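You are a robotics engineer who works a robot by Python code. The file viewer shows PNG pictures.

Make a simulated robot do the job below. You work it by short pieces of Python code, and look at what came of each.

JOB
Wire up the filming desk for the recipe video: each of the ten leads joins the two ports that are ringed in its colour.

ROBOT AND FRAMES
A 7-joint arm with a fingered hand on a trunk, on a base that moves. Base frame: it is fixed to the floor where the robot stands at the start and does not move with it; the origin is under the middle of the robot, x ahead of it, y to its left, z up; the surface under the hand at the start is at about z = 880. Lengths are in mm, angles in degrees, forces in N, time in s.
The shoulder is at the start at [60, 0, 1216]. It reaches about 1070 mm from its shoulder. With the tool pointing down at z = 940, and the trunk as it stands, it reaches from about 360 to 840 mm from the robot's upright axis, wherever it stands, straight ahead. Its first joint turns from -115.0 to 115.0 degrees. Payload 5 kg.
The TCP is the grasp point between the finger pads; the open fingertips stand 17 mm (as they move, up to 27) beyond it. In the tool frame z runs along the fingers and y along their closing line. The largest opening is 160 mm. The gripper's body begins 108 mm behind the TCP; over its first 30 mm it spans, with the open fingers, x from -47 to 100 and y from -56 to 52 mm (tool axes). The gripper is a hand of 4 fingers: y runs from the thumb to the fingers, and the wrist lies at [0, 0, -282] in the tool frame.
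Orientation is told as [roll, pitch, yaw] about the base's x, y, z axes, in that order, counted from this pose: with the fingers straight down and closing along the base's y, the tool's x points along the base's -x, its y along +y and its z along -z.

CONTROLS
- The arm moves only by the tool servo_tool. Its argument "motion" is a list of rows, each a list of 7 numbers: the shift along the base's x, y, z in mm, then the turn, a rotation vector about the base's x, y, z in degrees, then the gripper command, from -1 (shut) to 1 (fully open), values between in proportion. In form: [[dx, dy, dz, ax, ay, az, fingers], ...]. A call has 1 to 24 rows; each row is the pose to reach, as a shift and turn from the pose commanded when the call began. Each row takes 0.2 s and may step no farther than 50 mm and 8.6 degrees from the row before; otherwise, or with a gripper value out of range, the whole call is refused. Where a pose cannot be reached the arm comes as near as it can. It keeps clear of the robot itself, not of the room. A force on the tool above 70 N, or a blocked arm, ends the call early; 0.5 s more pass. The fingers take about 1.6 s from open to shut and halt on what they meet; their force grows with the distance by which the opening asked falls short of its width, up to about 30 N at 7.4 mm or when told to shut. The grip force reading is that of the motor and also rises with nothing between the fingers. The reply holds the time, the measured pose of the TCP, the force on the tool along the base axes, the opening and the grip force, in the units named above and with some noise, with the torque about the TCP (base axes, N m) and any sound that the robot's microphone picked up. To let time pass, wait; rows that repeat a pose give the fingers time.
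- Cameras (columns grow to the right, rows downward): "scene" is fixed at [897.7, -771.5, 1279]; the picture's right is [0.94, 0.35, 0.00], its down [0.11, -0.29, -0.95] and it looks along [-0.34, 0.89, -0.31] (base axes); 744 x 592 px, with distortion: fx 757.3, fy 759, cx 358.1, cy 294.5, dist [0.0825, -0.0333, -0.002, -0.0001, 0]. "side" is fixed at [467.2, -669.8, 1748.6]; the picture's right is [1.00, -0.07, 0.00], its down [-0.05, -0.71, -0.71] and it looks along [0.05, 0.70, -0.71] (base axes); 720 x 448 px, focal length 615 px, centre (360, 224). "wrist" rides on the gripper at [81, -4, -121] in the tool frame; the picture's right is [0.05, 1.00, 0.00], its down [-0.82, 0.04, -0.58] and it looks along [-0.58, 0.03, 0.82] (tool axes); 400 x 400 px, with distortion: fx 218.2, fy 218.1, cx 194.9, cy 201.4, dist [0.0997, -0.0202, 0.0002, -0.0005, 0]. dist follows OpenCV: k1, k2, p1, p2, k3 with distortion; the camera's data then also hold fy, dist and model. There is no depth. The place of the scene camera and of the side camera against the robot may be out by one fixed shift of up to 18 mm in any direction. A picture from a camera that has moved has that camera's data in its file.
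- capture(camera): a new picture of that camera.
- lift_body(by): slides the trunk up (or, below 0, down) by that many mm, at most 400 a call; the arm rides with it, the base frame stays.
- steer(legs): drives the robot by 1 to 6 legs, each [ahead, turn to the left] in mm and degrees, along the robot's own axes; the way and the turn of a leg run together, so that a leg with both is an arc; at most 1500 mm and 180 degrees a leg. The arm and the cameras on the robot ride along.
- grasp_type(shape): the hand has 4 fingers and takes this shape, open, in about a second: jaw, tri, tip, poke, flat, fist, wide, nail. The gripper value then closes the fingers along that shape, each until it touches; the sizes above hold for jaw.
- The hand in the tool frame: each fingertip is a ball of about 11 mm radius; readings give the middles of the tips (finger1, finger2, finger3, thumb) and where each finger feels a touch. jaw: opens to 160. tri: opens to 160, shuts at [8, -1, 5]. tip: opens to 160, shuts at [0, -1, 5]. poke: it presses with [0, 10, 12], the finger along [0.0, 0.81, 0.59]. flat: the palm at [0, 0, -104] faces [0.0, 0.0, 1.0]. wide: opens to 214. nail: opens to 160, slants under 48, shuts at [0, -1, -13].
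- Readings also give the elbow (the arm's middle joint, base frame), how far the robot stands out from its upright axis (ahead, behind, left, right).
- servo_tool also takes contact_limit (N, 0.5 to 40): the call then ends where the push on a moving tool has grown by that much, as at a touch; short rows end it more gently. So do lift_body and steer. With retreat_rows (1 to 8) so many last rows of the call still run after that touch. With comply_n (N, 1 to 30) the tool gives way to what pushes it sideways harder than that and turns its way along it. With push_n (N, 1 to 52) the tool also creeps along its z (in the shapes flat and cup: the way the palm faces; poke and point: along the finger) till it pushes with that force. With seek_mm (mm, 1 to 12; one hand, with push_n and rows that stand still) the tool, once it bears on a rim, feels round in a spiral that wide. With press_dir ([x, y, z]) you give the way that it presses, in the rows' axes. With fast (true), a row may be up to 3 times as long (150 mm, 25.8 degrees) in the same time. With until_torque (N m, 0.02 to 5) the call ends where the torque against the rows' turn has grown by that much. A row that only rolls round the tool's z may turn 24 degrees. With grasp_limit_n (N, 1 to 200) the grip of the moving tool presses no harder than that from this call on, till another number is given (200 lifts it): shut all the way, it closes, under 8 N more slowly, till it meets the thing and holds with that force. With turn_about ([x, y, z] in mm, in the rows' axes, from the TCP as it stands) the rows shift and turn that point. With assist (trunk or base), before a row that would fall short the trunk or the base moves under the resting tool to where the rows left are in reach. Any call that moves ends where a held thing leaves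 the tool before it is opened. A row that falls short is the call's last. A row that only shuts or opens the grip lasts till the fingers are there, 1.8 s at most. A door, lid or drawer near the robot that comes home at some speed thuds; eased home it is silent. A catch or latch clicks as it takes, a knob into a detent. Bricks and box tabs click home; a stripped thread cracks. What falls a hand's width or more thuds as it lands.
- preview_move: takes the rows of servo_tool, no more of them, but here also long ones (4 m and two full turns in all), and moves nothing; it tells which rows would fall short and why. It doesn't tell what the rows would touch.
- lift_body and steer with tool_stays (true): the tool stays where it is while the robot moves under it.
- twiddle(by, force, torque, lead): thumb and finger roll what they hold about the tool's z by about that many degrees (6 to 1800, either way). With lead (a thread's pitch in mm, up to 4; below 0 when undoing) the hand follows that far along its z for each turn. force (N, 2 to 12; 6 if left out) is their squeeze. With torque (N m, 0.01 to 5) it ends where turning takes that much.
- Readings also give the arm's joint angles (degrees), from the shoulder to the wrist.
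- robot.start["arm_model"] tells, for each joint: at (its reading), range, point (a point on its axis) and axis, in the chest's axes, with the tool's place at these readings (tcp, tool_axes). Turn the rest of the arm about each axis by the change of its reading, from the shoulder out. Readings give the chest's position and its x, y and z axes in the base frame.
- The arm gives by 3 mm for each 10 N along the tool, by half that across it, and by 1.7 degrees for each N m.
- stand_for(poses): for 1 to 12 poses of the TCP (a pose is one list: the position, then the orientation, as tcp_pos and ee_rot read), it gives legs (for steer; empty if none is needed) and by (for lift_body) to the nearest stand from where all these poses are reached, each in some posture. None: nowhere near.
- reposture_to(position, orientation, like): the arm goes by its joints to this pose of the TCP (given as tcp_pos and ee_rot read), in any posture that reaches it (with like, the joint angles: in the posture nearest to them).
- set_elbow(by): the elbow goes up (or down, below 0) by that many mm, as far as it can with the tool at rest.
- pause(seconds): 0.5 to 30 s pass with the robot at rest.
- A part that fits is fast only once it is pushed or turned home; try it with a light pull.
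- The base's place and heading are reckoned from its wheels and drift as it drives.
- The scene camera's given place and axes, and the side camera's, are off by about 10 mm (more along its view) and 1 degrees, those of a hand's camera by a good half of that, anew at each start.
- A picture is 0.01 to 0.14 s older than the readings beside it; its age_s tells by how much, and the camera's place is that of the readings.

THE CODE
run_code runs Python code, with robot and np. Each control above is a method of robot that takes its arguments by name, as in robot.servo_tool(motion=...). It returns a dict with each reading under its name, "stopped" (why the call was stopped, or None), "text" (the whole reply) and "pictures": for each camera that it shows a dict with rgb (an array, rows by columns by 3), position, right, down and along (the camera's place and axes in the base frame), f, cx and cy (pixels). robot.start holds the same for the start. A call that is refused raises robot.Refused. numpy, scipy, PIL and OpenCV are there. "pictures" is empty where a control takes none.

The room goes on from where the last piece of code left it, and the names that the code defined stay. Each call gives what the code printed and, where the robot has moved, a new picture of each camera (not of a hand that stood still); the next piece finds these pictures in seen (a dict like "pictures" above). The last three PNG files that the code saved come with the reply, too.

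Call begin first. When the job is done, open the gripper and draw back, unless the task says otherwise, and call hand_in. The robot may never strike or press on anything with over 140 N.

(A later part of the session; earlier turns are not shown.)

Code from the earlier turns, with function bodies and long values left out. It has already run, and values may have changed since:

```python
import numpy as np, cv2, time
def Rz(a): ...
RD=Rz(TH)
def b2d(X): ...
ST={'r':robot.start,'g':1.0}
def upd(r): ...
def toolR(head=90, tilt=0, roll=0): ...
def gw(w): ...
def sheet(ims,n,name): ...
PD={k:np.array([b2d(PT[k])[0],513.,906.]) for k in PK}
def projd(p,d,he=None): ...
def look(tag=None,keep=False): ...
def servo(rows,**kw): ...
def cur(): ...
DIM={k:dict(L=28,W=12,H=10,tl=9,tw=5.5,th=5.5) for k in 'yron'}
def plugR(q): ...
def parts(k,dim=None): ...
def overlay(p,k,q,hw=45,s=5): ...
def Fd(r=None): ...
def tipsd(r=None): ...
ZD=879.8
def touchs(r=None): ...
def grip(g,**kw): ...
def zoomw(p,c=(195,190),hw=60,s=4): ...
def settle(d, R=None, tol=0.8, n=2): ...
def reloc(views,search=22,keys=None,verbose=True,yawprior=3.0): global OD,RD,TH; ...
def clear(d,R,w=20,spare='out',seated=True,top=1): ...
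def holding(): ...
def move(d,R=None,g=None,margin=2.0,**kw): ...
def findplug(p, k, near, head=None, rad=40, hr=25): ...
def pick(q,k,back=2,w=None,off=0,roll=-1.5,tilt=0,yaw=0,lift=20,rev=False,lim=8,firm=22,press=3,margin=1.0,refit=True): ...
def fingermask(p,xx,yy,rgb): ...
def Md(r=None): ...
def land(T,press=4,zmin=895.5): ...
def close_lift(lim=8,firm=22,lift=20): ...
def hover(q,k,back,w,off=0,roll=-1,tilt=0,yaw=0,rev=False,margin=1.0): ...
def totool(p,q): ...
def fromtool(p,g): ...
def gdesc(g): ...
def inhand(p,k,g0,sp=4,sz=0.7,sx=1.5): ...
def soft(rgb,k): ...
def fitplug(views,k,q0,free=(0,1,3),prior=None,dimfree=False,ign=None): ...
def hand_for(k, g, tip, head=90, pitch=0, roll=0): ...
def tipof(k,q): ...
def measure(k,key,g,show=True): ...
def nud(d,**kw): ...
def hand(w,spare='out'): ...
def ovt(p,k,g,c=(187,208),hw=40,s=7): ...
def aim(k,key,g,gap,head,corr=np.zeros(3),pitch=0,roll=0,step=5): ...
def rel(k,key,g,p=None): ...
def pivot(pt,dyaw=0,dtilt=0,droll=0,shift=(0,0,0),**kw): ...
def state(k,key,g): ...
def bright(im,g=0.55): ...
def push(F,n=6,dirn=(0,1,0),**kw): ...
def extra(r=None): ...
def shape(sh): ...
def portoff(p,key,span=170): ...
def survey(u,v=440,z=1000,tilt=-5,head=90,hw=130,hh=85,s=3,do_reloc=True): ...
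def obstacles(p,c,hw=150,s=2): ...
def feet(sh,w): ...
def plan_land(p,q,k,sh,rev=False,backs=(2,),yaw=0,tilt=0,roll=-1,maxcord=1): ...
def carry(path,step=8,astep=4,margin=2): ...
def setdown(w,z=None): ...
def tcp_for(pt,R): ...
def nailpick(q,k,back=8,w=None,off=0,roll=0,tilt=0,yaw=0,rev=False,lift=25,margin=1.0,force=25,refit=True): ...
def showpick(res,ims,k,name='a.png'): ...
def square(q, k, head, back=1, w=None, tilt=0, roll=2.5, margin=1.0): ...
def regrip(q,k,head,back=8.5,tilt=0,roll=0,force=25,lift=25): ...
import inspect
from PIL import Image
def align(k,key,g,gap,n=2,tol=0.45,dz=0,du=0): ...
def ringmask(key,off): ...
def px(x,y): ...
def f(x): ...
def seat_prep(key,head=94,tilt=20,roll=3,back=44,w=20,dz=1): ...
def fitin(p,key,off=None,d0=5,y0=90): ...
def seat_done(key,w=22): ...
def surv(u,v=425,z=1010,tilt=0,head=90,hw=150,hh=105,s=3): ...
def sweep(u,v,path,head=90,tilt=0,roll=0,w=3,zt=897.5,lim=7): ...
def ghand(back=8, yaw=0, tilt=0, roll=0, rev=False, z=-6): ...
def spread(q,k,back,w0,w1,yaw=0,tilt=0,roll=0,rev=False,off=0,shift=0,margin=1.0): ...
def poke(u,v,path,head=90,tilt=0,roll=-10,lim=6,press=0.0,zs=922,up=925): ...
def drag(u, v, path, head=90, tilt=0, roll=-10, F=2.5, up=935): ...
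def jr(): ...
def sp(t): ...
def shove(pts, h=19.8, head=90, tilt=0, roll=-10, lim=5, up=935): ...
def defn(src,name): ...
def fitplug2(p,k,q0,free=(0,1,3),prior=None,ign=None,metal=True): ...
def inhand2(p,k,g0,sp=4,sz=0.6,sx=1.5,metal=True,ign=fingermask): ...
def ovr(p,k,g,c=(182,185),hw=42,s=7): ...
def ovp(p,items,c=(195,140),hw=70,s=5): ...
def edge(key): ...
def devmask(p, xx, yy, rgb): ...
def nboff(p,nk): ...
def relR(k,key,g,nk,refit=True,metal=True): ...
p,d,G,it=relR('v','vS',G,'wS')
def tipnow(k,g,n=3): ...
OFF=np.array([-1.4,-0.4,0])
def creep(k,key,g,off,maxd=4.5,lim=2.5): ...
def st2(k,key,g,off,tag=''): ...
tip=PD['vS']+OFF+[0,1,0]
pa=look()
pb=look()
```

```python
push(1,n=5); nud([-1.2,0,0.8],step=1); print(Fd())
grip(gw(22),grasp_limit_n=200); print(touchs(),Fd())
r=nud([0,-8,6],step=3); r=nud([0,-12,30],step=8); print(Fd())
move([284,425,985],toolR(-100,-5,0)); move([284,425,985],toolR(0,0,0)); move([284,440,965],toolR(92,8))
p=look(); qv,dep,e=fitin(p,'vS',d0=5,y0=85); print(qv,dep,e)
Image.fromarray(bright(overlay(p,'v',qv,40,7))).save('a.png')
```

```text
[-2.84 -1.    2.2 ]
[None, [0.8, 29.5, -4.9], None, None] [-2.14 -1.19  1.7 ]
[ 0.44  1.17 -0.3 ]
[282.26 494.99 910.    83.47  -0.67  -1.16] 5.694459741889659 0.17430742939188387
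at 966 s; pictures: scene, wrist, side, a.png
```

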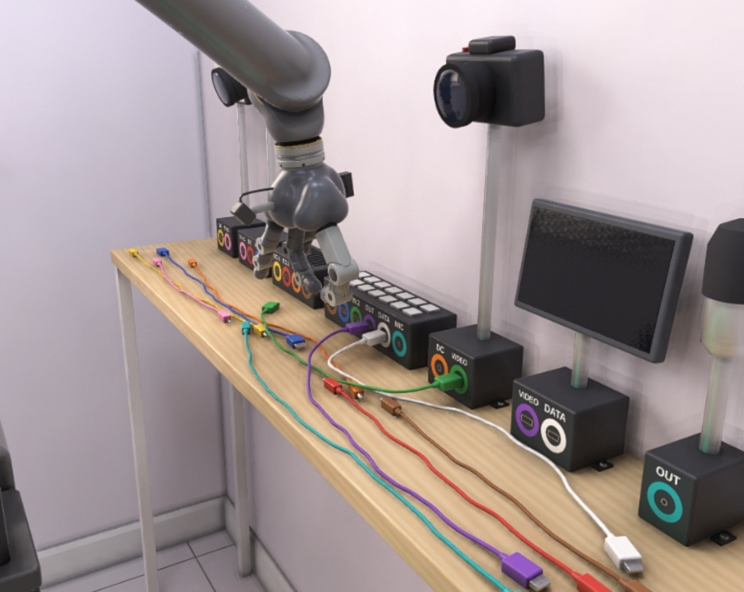

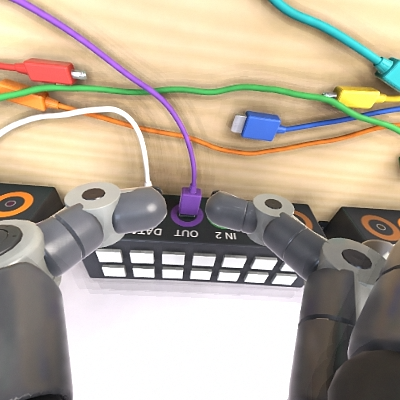

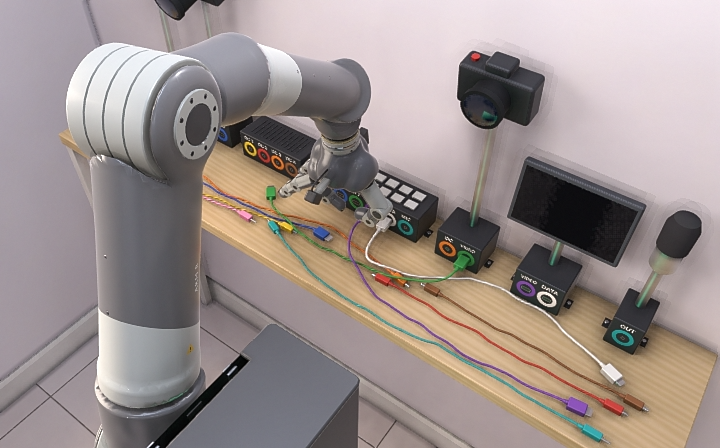

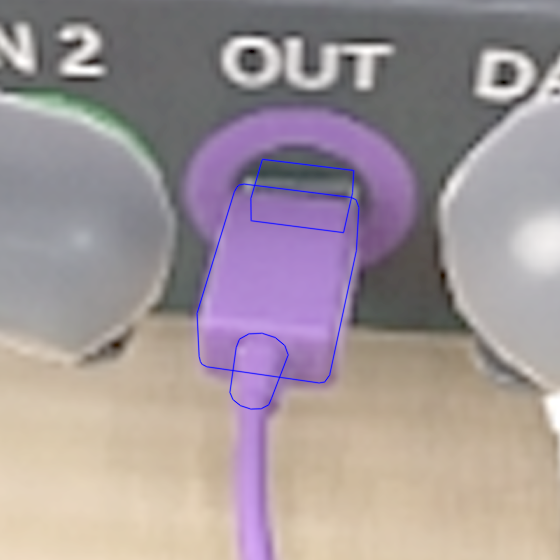

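```python
def heard(r=None): return any('snap' in l or 'click' in l for l in extra(r))
def seat(key,q,head=94,tilt=20,roll=0,w=15,Fs=(8,14,19),back=11.5,dz=1,go=True):
    k=key[0]; u=PD[key][0]
    if ST['r']['shape']!='tip':
        c=cur(); move([c[0],min(c[1],440),max(c[2],975)]); shape('tip')
    if abs(ST['r']['grip_width']-w)>2:
        grip(gw(w),grasp_limit_n=200)
        if abs(ST['r']['grip_width']-w)>2: grip(gw(w))
    R=toolR(head,tilt,roll); cp=q[:3]+plugR(q)@[-13.8-back,0,0]; cp[2]=cp[2]*0.5+909.8*0.5+dz
    T=tcp_for(cp,R); Tf=tcp_for(PD[key]+[0,-38.5,dz],R)
    print('clear start',clear(T,R,w,'out',top=2),'end',clear(Tf,R,0,'in',top=3))
    move(T+[0,0,25],R); p=look(); q2,dep,e=fitin(p,key,d0=tipof(k,q)[1]-513,y0=q[3]); off=portoff(p,key); print('plug',q2.round(1),'depth %.1f'%dep,round(e,2),'off',off)
    off=np.zeros(3) if off is None else off
    if e<0.3 and np.linalg.norm(q2[:3]-q[:3])<3.5: cp=q2[:3]+plugR(q2)@[-13.8-back,0,0]; cp[2]=cp[2]*0.5+909.8*0.5+dz; T=tcp_for(cp,R)
    r=move(T,R,step=4,contact_limit=3,margin=None)
    if r['stopped']: print('STOP',b2d(r['tcp_pos']),T,touchs()); return False,[look()]
    settle(T); ims=[look()]
    if not go: return False,ims
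    grip(-1,grasp_limit_n=10); print('shut',ST['r']['grip_width'],Fd(),touchs())
    push(3,n=5); x=b2d(ST['r']['tcp_pos']); Ta=tcp_for(PD[key]+off+[0,-40,dz],R)
    nud([Ta[0]-x[0],0,0],step=1); ims.append(look()); print('axis',b2d(ST['r']['tcp_pos']),Fd()); ok=False
    for F in Fs:
        r=push(F,n=7); print(F,b2d(r['tcp_pos']),Fd(),extra(r),[i for i,t in enumerate(touchs() or []) if t is not None])
        if heard(r): ok=True; break
    ims.append(look()); return ok,ims
ok,ims=seat('vS',qv,head=93)
sheet([bright(zoomw(a,(183,205),45,4)) for a in ims],3,'b.png')
if ok:
    p,q=seat_done('vS',w=15); Image.fromarray(bright(overlay(p,'v',q,40,5))).save('a.png')
```

```text
clear start [(7.5, 'thumb', 'plugwS'), (17.9, 'f3', 'switch')] end [(6.0, 'thumb', 'plugwS'), (6.1, 'f3', 'switch'), (17.5, 'f3', 'keys')]
plug [281.6 495.2 909.8  84.7   0.1  -2. ] depth 5.2 0.15 off [-0.87 -0.3   0.  ]
shut 1.0 [ 0.93 -0.92  0.6 ] [None, [-3.6, 2.4, 5.6], None, [-8.1, -9.8, 7.3]]
axis [281.6  467.03 916.2 ] [ 0.22 -1.93 -0.6 ]
8 [283.26 468.33 914.1 ] [-0.09 -8.15 -0.3 ] [] [1, 3]
14 [282.07 471.53 913.9 ] [  0.15 -10.86   0.5 ] ['heard: snap'] [1, 3]
seated fit [283.24 499.5  910.28  88.93  -2.05  -1.16] depth 9.4 of 9 0.14
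at 985 s; pictures: scene, wrist, side, b.png, a.png
```

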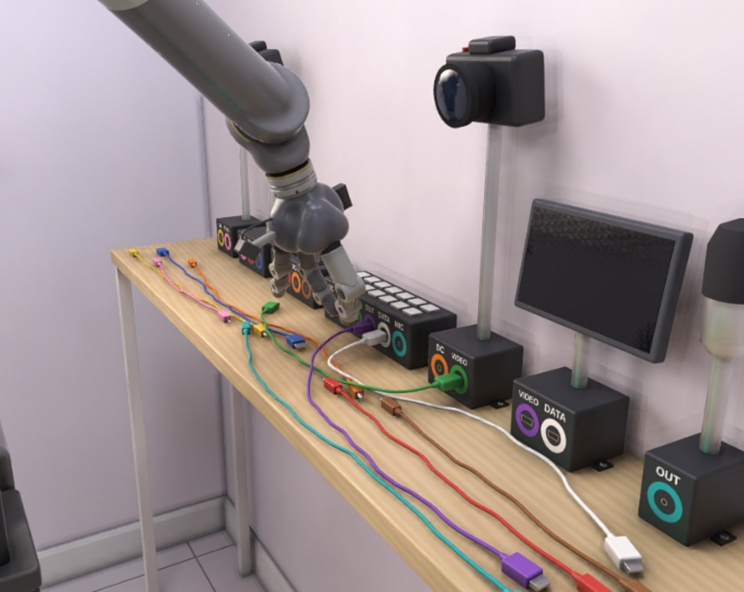

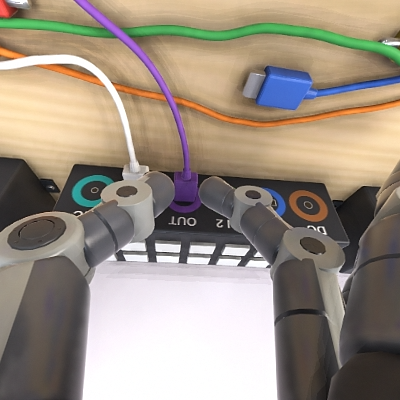

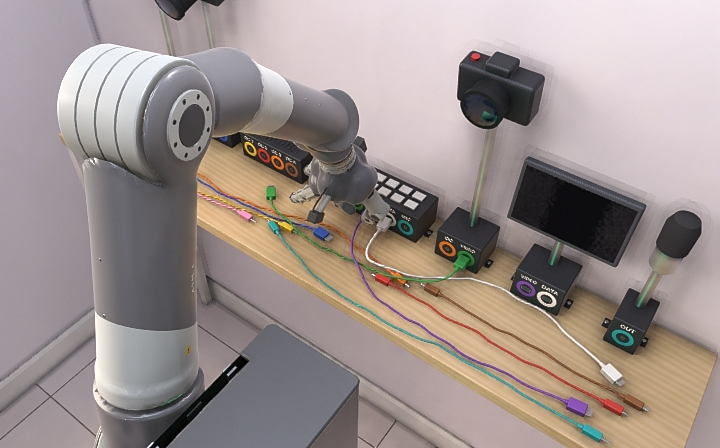

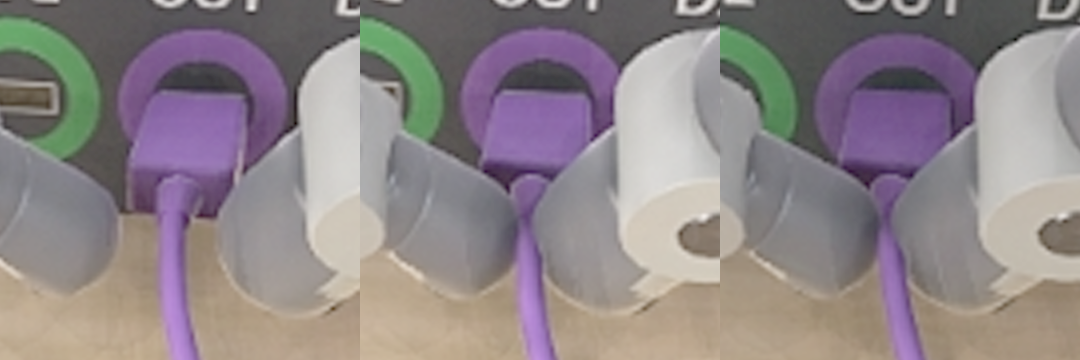

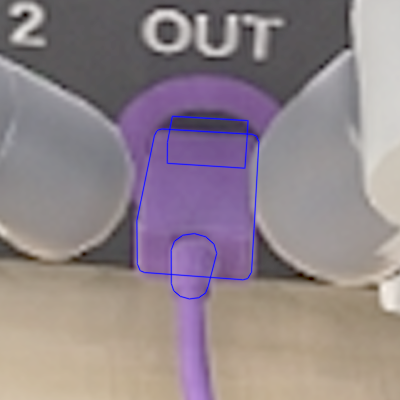

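```python
move([270,430,990],toolR(90,0)); shape('nail'); move([100,430,995],toolR(90,0)); p=look(); reloc(p)
qg,e,sc=findplug(p,'g',(77,453),133); print(qg,e,sc)
ims=[]
for yw in (-25,-29,-33):
    pl,im=plan_land(p,qg,'g','nail',rev=True,backs=(8,9,10),yaw=yw,tilt=-13,roll=3); ims.append(im[100:450,200:600])
sheet(ims,3,'b.png')
```

```text
reloc [ 0.09  0.94 -0.17] ['yP', 'rP', 'oP', 'nP', 'nS', 'bS', 'gS'] rms 0.08 base [455.02 -75.69 180.28]
[ 76.76 452.38 885.45 131.36   0.     0.  ] 0.13431122169954793 0.91842926
no landing
landing {'back': 8, 'w': 30.4, 'off': 0.0} cord gap 3.5 plug gap 4.0 swept [0. 0.] (5.1, 'f1', 'switch')
landing {'back': 8, 'w': 34.9, 'off': -6.0} cord gap 3.5 plug gap 2.3 swept [0. 0.] (14.0, 'f1', 'switch')
at 988 s; pictures: scene, wrist, side, b.png
```

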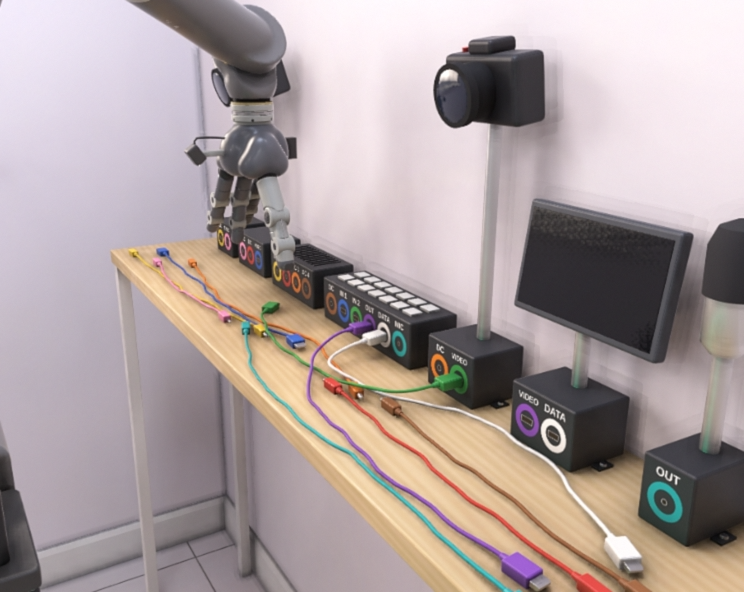

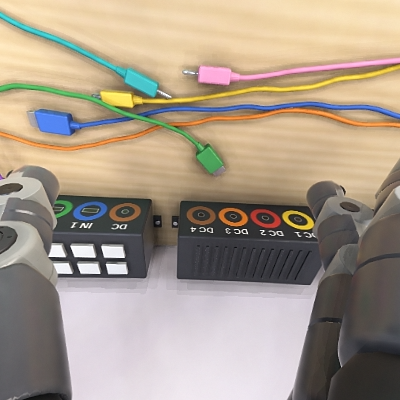

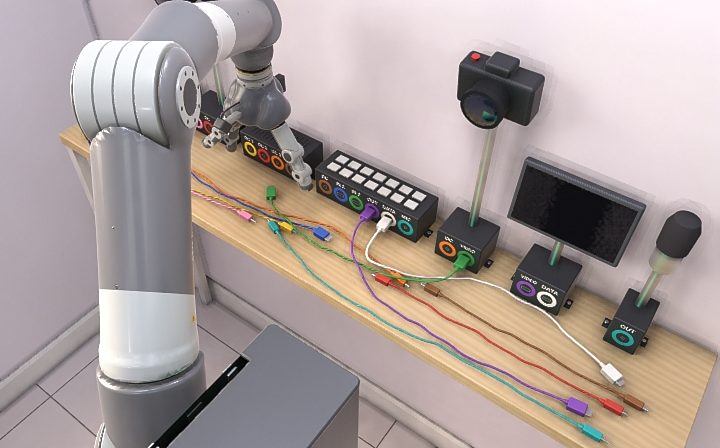

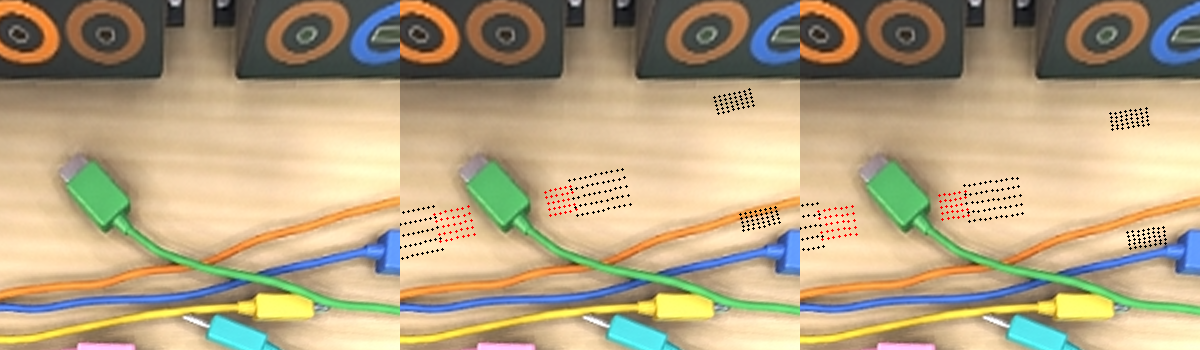

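```python
src=inspect.getsource(nailpick)
src=src.replace("q2,e,_=fitplug([p],k,q,ign=fingermask)","q2,e=fitplug2(p,k,q,ign=fingermask,metal=rev) if rev else fitplug([p],k,q,ign=fingermask)[:2]").replace("qb,e,_=fitplug([pb],k,qq,ign=fingermask)","qb,e=fitplug2(pb,k,qq,ign=fingermask) if rev else fitplug([pb],k,qq,ign=fingermask)[:2]").replace("g1,q1,e1=inhand(pc,k,g0,sp=3,sz=0.35,sx=1.0)","g1,q1,e1=(inhand2 if rev else inhand)(pc,k,g0,sp=3,sz=0.35,sx=1.0)")
defn(src,'nailpick')
def showpickR(res,ims,k,name='a.png'):
    a=cv2.resize(zoomw(ims[0],(187,195),80,3),(420,420))
    if res: sheet([a,ovr(ims[1],k,res[0],s=5),ovr(ims[2],k,res[1],s=5)],3,name)
    else: sheet([cv2.resize(zoomw(a,(187,195),80,3),(400,400)) for a in ims],3,name)
grip(gw(30)); move([90,420,985],toolR(0,0,0)); move([84,440,960],toolR(282,-13,4))
res,ims=nailpick(qg,'g',back=7.5,w=30,off=0,yaw=-29,tilt=-13,roll=4,rev=True)
print(ST['r']['fingertips'],ST['r']['finger_force'])
showpickR(res,ims,'g')
```

```text
refit [0.65 0.8 ] 0.4 0.17
down [ 83.15 450.37 881.4 ] F [-2.6  -0.67  2.8 ] tips [25.69 14.16 18.17 13.36] [120.7, None, None, -28.0]
shut 12.9 25.0 [[39.5, 110.9, -0.6], [4.3, 9.8, -5.0], None, [5.6, -11.0, -5.4]]
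on desk: centre(tool) [-2.92  5.49 -4.07] yaw -144.0 pitchup -7.7 roll 11.1 0.51
lifted : centre(tool) [-15.5   14.34  -1.9 ] yaw -152.6 pitchup 15.7 roll 11.7 0.45 w 9.9 [None, [4.1, 8.4, -2.6], None, [5.9, -10.7, -3.5]]
[[30.6, 94.9, 4.0], [0.2, 16.1, -11.0], [-30.5, 95.9, 4.6], [0.0, -19.8, -14.1]] 25.3
at 1009 s; pictures: scene, wrist, side, a.png
```

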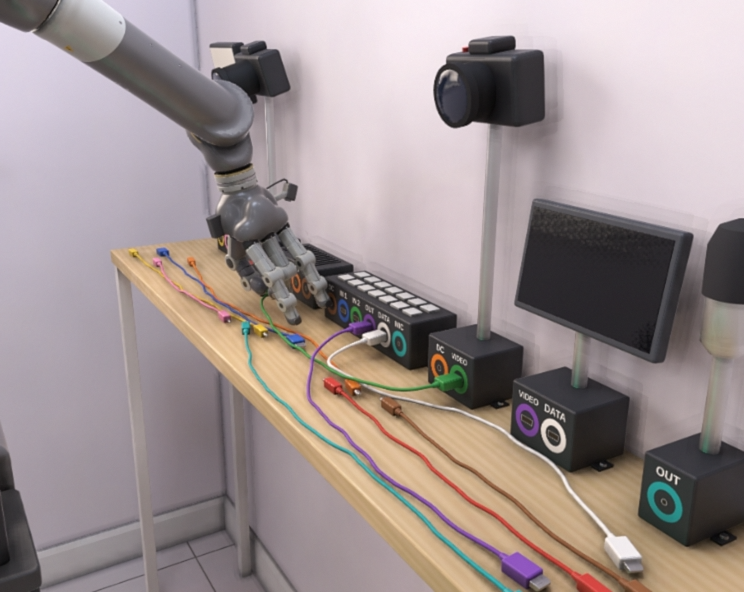

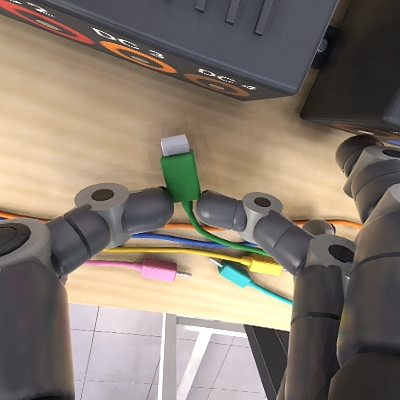

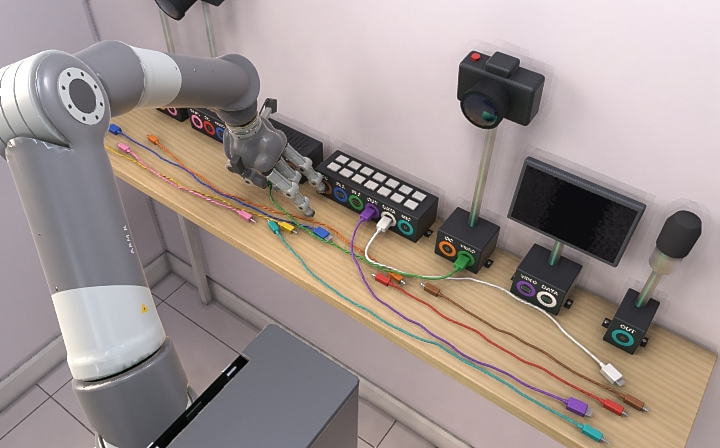

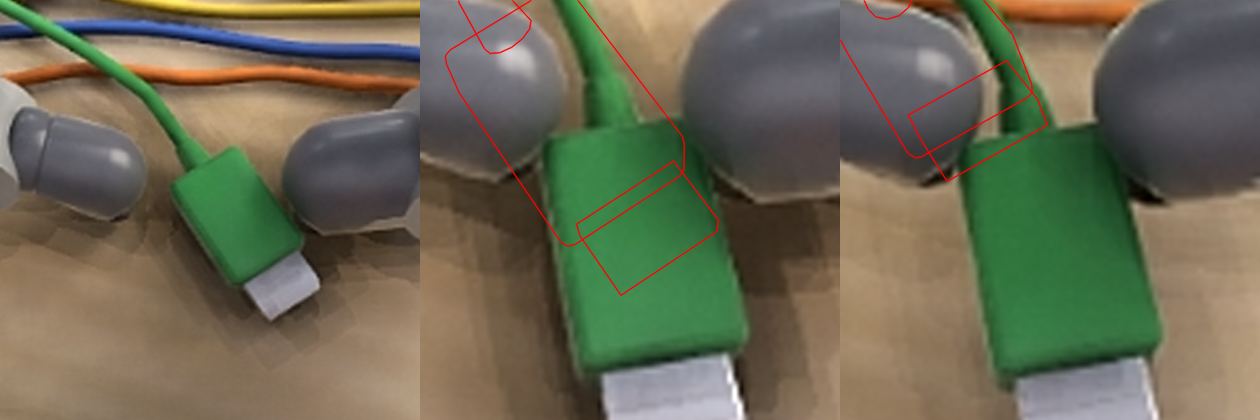

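```python
def seed(p,k,rev,backs=(6,10,14,18),yaws=(-20,-10,0,10),tilt=0):
    # best in-hand fit from several starts
    best=None
    for b in backs:
        for y in yaws:
            g=ghand(b,y,tilt,0,rev,z=-5); q=fromtool(p,g)
            P=projd(p,parts(k)[0]@plugR(q).T+q[:3]); m=np.zeros((400,400),np.uint8); cv2.fillConvexPoly(m,cv2.convexHull(P.astype(np.int32)),1)
            sc=soft(p['rgb'][m>0],k).mean()
            if best is None or sc>best[0]: best=(sc,g)
    return (inhand2 if rev else inhand)(p,k,best[1],sp=4,sz=1.0,sx=3)
p=look(); G,qq,e=seed(p,'g',True,tilt=-10); print(gdesc(G),e,qq)
im0=ovr(p,'g',G,s=5)
move([88,436,900],toolR(284,-13,4),step=5); c=cur()
r=move([c[0],c[1],876],step=1.2,contact_limit=5,quiet=True,margin=None); print(b2d(r['tcp_pos']),Fd(),touchs(),tipsd()[:,2]-ZD)
pa=look()
d=RD@(Rz(106)@[7.0,0,0]); servo([[0,0,0,0,0,0,gw(19)],[0,0,0,0,0,0,gw(19)]]+[list(d*f)+[0,0,0,gw(19)] for f in (.5,1,1)],grasp_limit_n=200); print(ST['r']['grip_width'],Fd(),touchs())
pb=look()
sheet([im0,zoomw(pa,(182,185),42,5),zoomw(pb,(182,185),42,5)],3,'a.png')
```

```text
centre(tool) [15.4  -3.69 -1.5 ] yaw -167.5 pitchup -7.6 roll 3.3 0.16016776821311998 [ 74.16 463.07 910.03 115.59   3.96  -3.26]
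[ 89.   436.51 890.9 ] [ 0.15 -0.93  1.5 ] [None, [3.9, 8.9, -2.5], [-32.7, 95.6, 13.0], [5.5, -11.1, -4.5]] [21.8  23.18  8.65 23.16]
18.6 [-0.53 -0.46 -0.9 ] None
at 1015 s; pictures: scene, wrist, side, a.png
```

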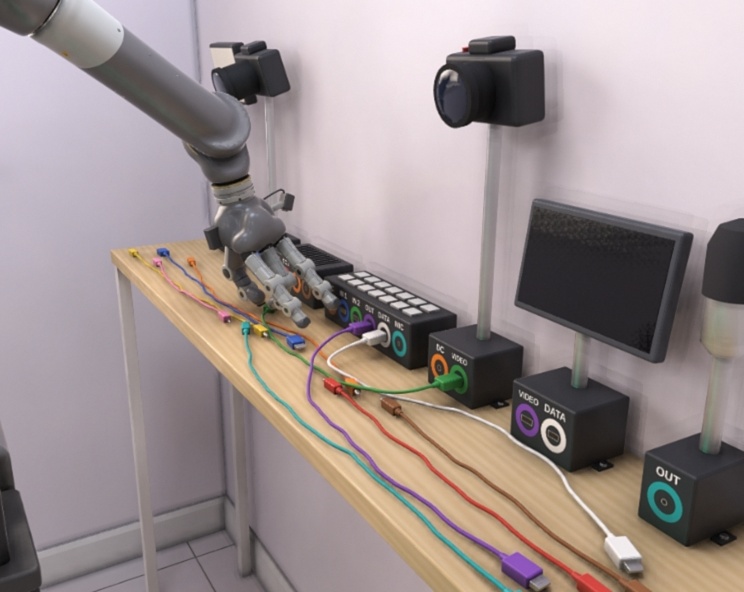

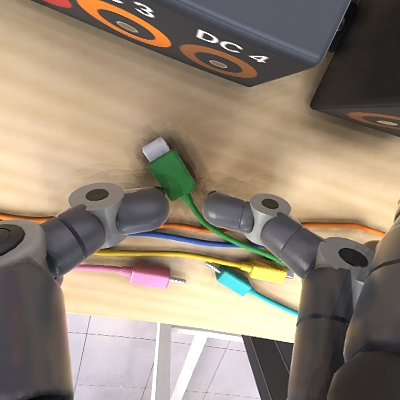

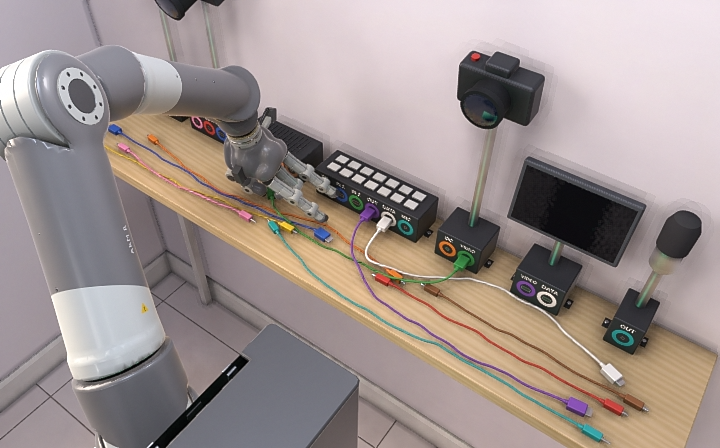

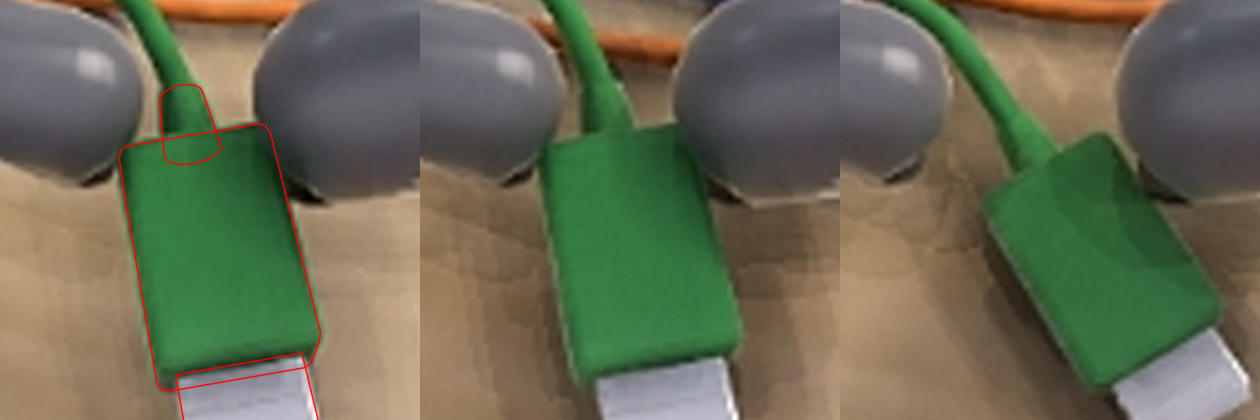

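```python
nud([0,-3,25],step=8); grip(gw(32)); p=look()
qg,e,sc=findplug(p,'g',(75,457),133); qg,e=fitplug2(p,'g',qg,ign=fingermask); print(qg,e)
yw=277-180-qg[3]; print(yw)
pl,im=plan_land(p,qg,'g','nail',rev=True,backs=(2,),yaw=yw,tilt=-5,roll=3)
Image.fromarray(im).save('a.png')
```

```text
[ 75.4  454.13 885.45 136.28   0.     0.  ] 0.14180364219004893
-39.2763913502659
landing {'back': 2, 'w': 30.4, 'off': 0.0} cord gap 3.5 plug gap 4.0 swept [0. 0.] (6.9, 'f1', 'switch')
at 1017 s; pictures: scene, wrist, side, a.png
```

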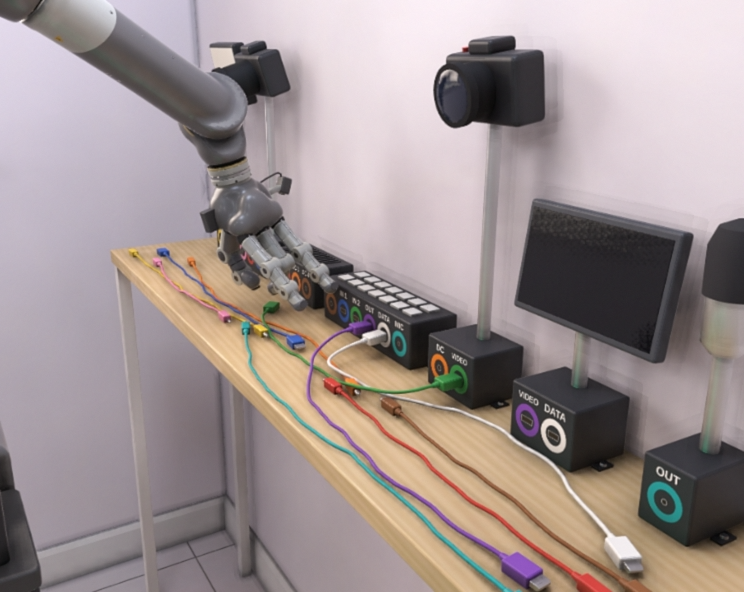

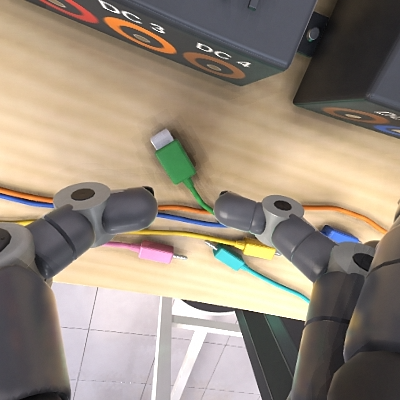

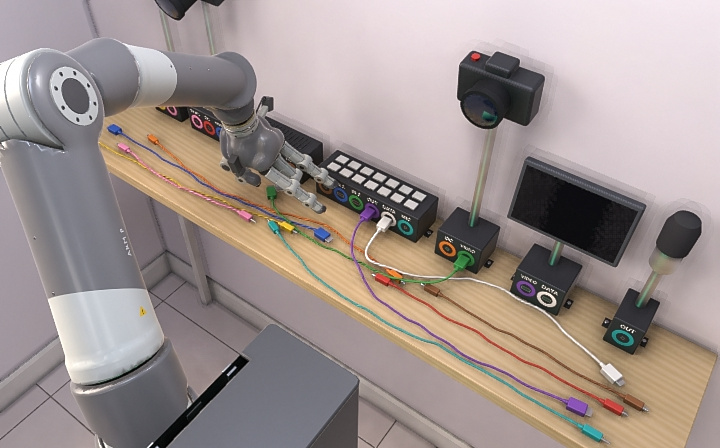

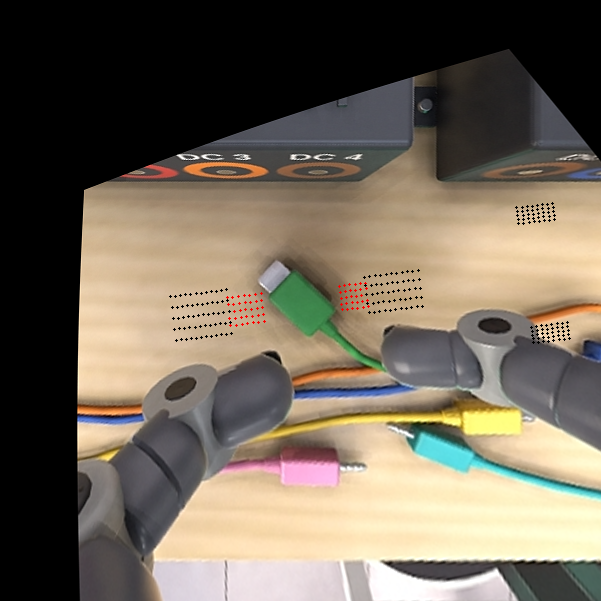

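```python
move([85,425,985],toolR(-70,0,0)); move([85,425,985],toolR(20,0,0)); move([80,445,965],toolR(122,0,2)); p=look()
qg,e,sc=findplug(p,'g',(75,454),136); print(qg,e)
pl,im=plan_land(p,qg,'g','nail',backs=(5,),yaw=-14,roll=2)
res,ims=nailpick(qg,'g',back=5,w=29,yaw=-14,roll=2)
showpick(res,ims,'g')
if res:
    ok=carry([([110,440,915],toolR(95,0,6)),([137,444,905],toolR(72,0,8))],step=6); print(ok,holding())
    c=cur(); r=move([c[0],c[1],876],step=1.5,contact_limit=6,quiet=True,margin=None); print(b2d(r['tcp_pos']),Fd(),touchs(),tipsd()[:,2]-ZD)
```

```text
[ 75.89 453.32 885.45 136.01   0.     0.  ] 0.1271859438390068
landing {'back': 5, 'w': 27.4, 'off': 0.0} cord gap 3.5 plug gap 4.0 swept [0. 0.] (14.0, 'thumb', 'switch')
refit [ 0.03 -0.13] -0.0 0.13
down [ 77.96 450.23 879.4 ] F [-0.74 -0.52  2.7 ] tips [16.23 12.67 15.31 13.57] [None, None, None, -26.6]
shut 15.2 25.0 [None, [-2.8, 9.1, -9.2], [-30.2, 112.1, 3.4], [3.1, -11.0, -10.9]]
on desk: centre(tool) [-5.61 -0.74 -5.73] yaw 5.0 pitchup -0.0 roll -2.0 0.12
lifted : centre(tool) [-5.4  -0.53 -5.4 ] yaw 4.6 pitchup -3.6 roll -2.8 0.10 w 12.8 [None, [-1.7, 8.8, -9.9], None, [2.8, -9.2, -12.0]]
Traceback (most recent call last):
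  File "code148", line 7, in <module>
    ok=carry([([110,440,915],toolR(95,0,6)),([137,444,905],toolR(72,0,8))],step=6); print(ok,holding())
  File "code72", line 5, in carry
    r=move(d,R,step=step,astep=astep,margin=margin)
  File "code33", line 43, in move
    if c[0]<min(margin,st-0.3): raise Clash((round(t,2),c))
                                ^^^^^^^^^^^^^^^^^^^^^^^^^^^
Clash: (np.float64(1.0), (0.5, 'f3', 'power'))
at 1039 s; pictures: scene, wrist, side, a.png
```

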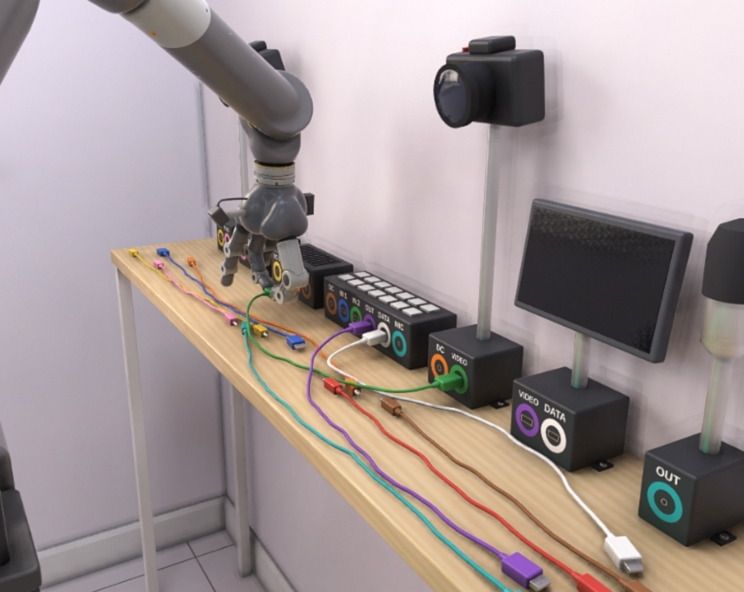

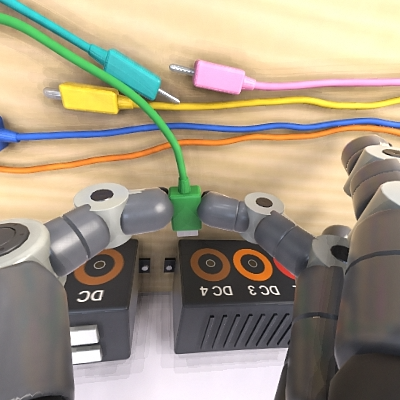

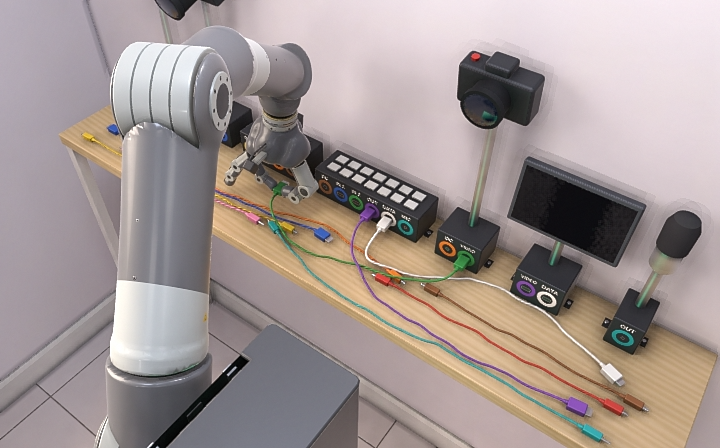

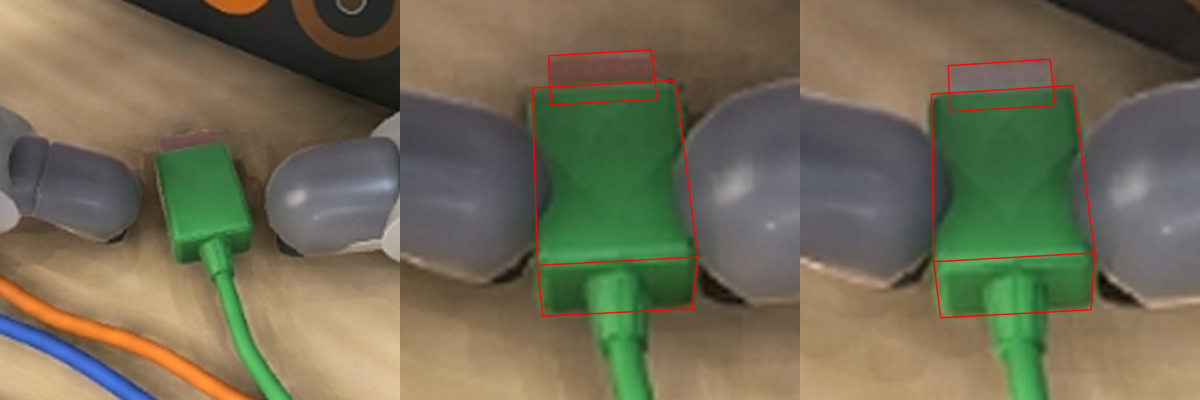

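```python
ok=carry([([140,446,905],toolR(82,0,8))],step=6); print(ok,holding())
c=cur(); r=move([c[0],c[1],876],step=1.5,contact_limit=6,quiet=True,margin=None); print(b2d(r['tcp_pos']),Fd(),touchs(),tipsd()[:,2]-ZD)
grip(gw(32),grasp_limit_n=200); nud([0,0,40],step=8); move([150,430,985],toolR(90,0)); p=look(); reloc(p)
qg,e,sc=findplug(p,'g',(135,452),105,hr=40); print(qg,e)
ims=[]
for yw in (-12,-18):
    pl,im=plan_land(p,qg,'g','nail',rev=True,backs=(7,8),yaw=yw,tilt=-13,roll=4); ims.append(im[100:500,100:600])
sheet(ims,2,'b.png')
```

```text
True True
[140.26 446.04 881.9 ] [-1.08  0.78  1.5 ] [None, [-1.5, 8.7, -10.3], None, [2.8, -9.3, -11.8]] [11.31 16.63 17.58 14.67]
reloc [ 0.34  0.07 -0.  ] ['yP', 'rP', 'nS'] rms 0.2 base [454.7  -75.74 180.29]
[128.44 447.65 885.45  99.98   0.     0.  ] 0.11947190055604914
landing {'back': 8, 'w': 27.4, 'off': 0.0} cord gap 0.0 plug gap 2.3 swept [0. 0.] (22.8, 'f1', 'plugvS')
landing {'back': 7, 'w': 27.4, 'off': 0.0} cord gap 0.0 plug gap 4.0 swept [0. 0.] (31.4, 'f1', 'plugvS')
at 1049 s; pictures: scene, wrist, side, b.png
```

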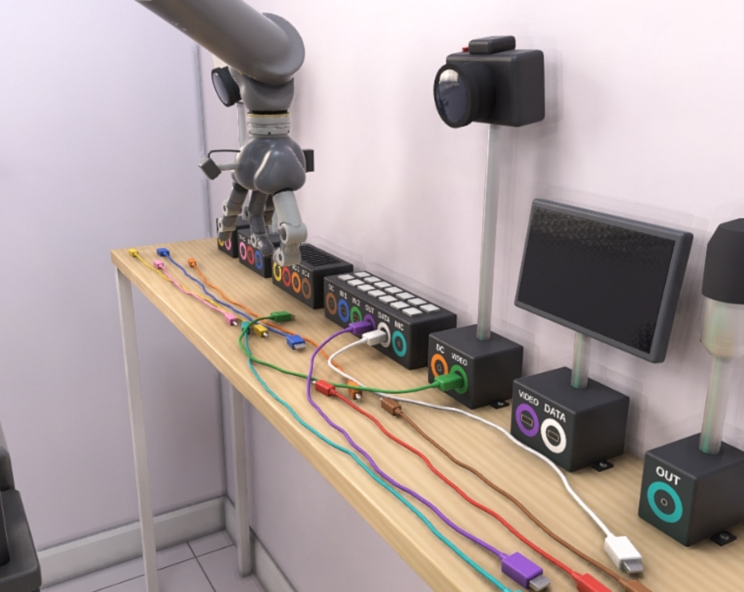

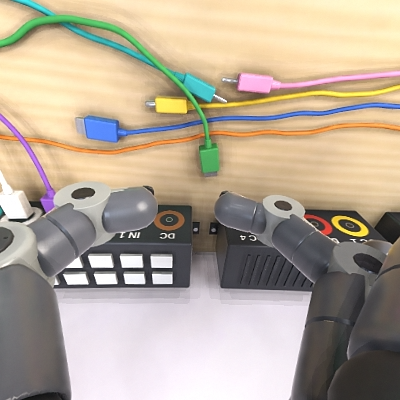

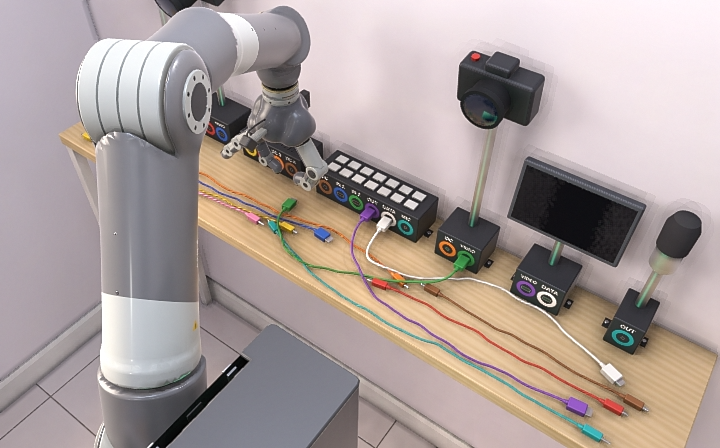

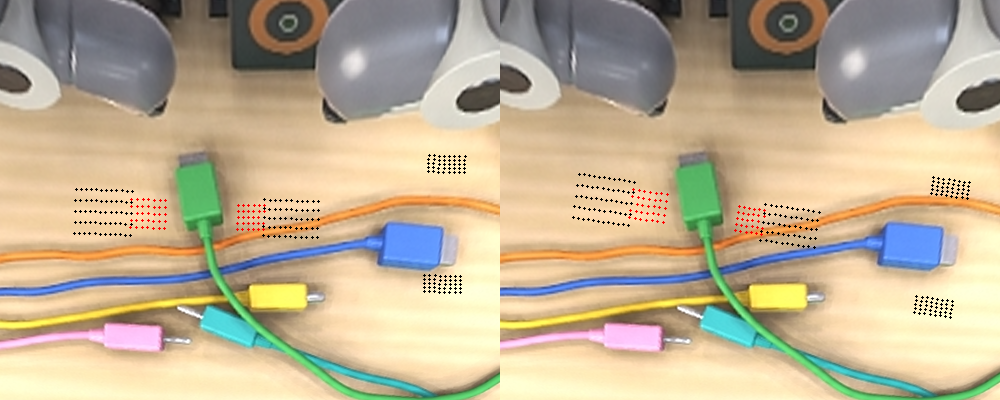

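```python
src=inspect.getsource(nailpick)
src=src.replace("    g1,q1,e1=(inhand2","    g1,q1,e1=seed(pc,k,rev,tilt=tilt*0.8) if e>0.3 else (inhand2")
defn(src,'nailpick')
pl,im=plan_land(p,qg,'g','nail',rev=True,backs=(8,),yaw=-4,tilt=-13,roll=4.5)
grip(gw(27)); move([135,420,985],toolR(0,0,0)); move([130,438,960],toolR(276,-13,4.5))
res,ims=nailpick(qg,'g',back=8,w=26,off=-0.5,yaw=-4,tilt=-13,roll=4.5,rev=True)
print(ST['r']['fingertips'],ST['r']['finger_force'])
showpickR(res,ims,'g')
```

```text
landing {'back': 8, 'w': 25.9, 'off': 0.0} cord gap 3.2 plug gap 0.0 swept [0. 0.] (18.2, 'f1', 'plugvS')
refit [-1.13  1.3 ] 1.1 0.18
down [128.49 441.58 882.  ] F [-1.21 -0.13  2.8 ] tips [33.68 15.68 20.95 13.56] [None, None, None, -27.4]
too high
[[29.9, 124.9, -14.7], [-0.8, 24.6, -11.9], [-30.2, 124.9, -15.2], [0.3, -26.1, -13.9]] 0.1
at 1062 s; pictures: scene, wrist, side, a.png
```

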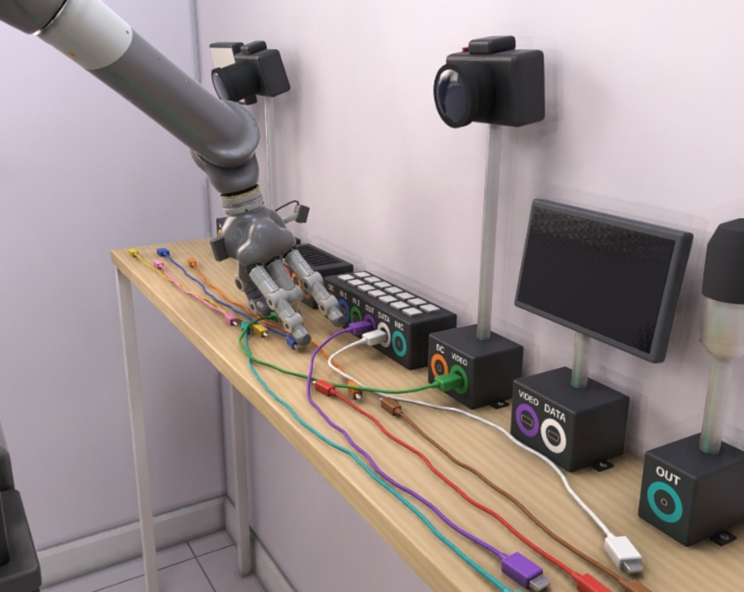

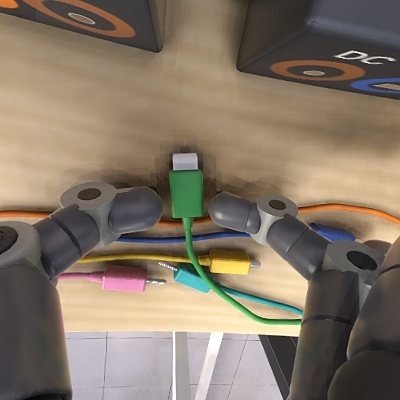

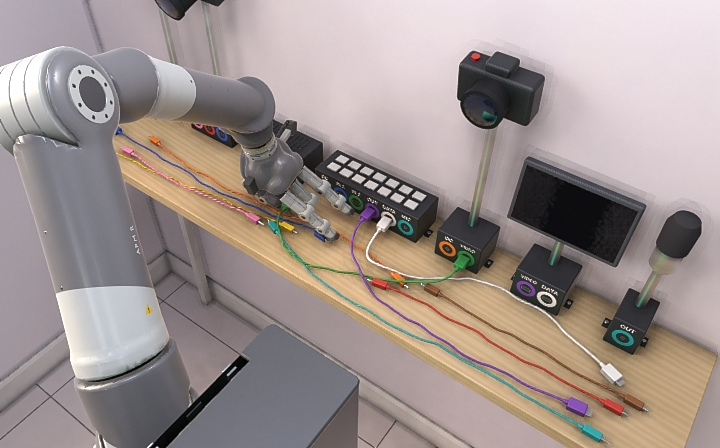

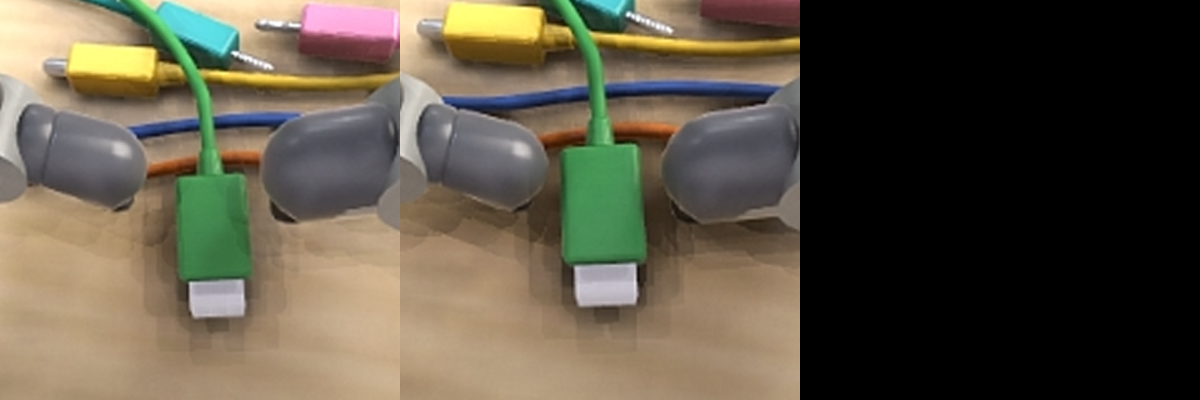

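```python
def finish_pick(k,q,rev,tilt=0,lift=25,force=25):
    pa=look(); r=grip(-1,grasp_limit_n=force)
    if r['finger_force']<force*0.4: r=grip(-1)
    pb=look(); print('shut',r['grip_width'],r['finger_force'],touchs())
    gs,qs,es=seed(pb,k,rev,tilt=tilt); qq=np.r_[qs[:2],ZD+DIM[k]['H']/2,qs[3],0,0]
    qb,e=fitplug2(pb,k,qq,ign=fingermask) if rev else fitplug([pb],k,qq,ign=fingermask)[:2]; g0=totool(pb,qb)
    r=nud([0,0,lift],step=5); ok=holding() and not r['stopped']; pc=look()
    if not ok: print('LOST'); return None,[pa,pb,pc]
    g1,q1,e1=(inhand2 if rev else inhand)(pc,k,g0,sp=3,sz=0.35,sx=1.0); print('on desk:',gdesc(g0),'%.2f'%e); print('lifted :',gdesc(g1),'%.2f'%e1,'w',ST['r']['grip_width'],ST['r']['finger_force'],touchs())
    return (g0,g1),[pa,pb,pc]
c=cur(); move([c[0],c[1],883],toolR(276,-13,2.3),margin=None,quiet=True)
r=move([cur()[0],cur()[1],874],step=1.2,contact_limit=4,quiet=True,margin=None); nud([0,0,-1.0]); r=upd(robot.pause(seconds=0.5))
tz=tipsd()[:,2]-ZD; print(b2d(r['tcp_pos']),Fd(),tz,touchs())
if tz[1]<15.3:
    res,ims=finish_pick('g',qg,True,tilt=-13); showpickR(res,ims,'g')
```

```text
[129.27 440.54 880.9 ] [-0.39 -0.47  3.3 ] [27.87 13.63 15.04 13.56] [None, None, [-31.4, 119.0, -7.3], [-8.0, -18.6, -2.1]]
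shut 14.8 16.3 [None, [0.5, 8.2, -13.1], [-31.7, 115.6, -2.9], [1.4, -10.3, -14.2]]
on desk: centre(tool) [ 5.75 -2.18 -4.33] yaw -177.2 pitchup -12.9 roll 3.3 0.23
lifted : centre(tool) [ 6.84 -1.98 -5.53] yaw -176.8 pitchup -15.8 roll 3.8 0.18 w 12.5 11.4 [None, [0.7, 8.6, -12.5], None, [-0.4, -11.5, -13.9]]
at 1068 s; pictures: scene, wrist, side, a.png
```

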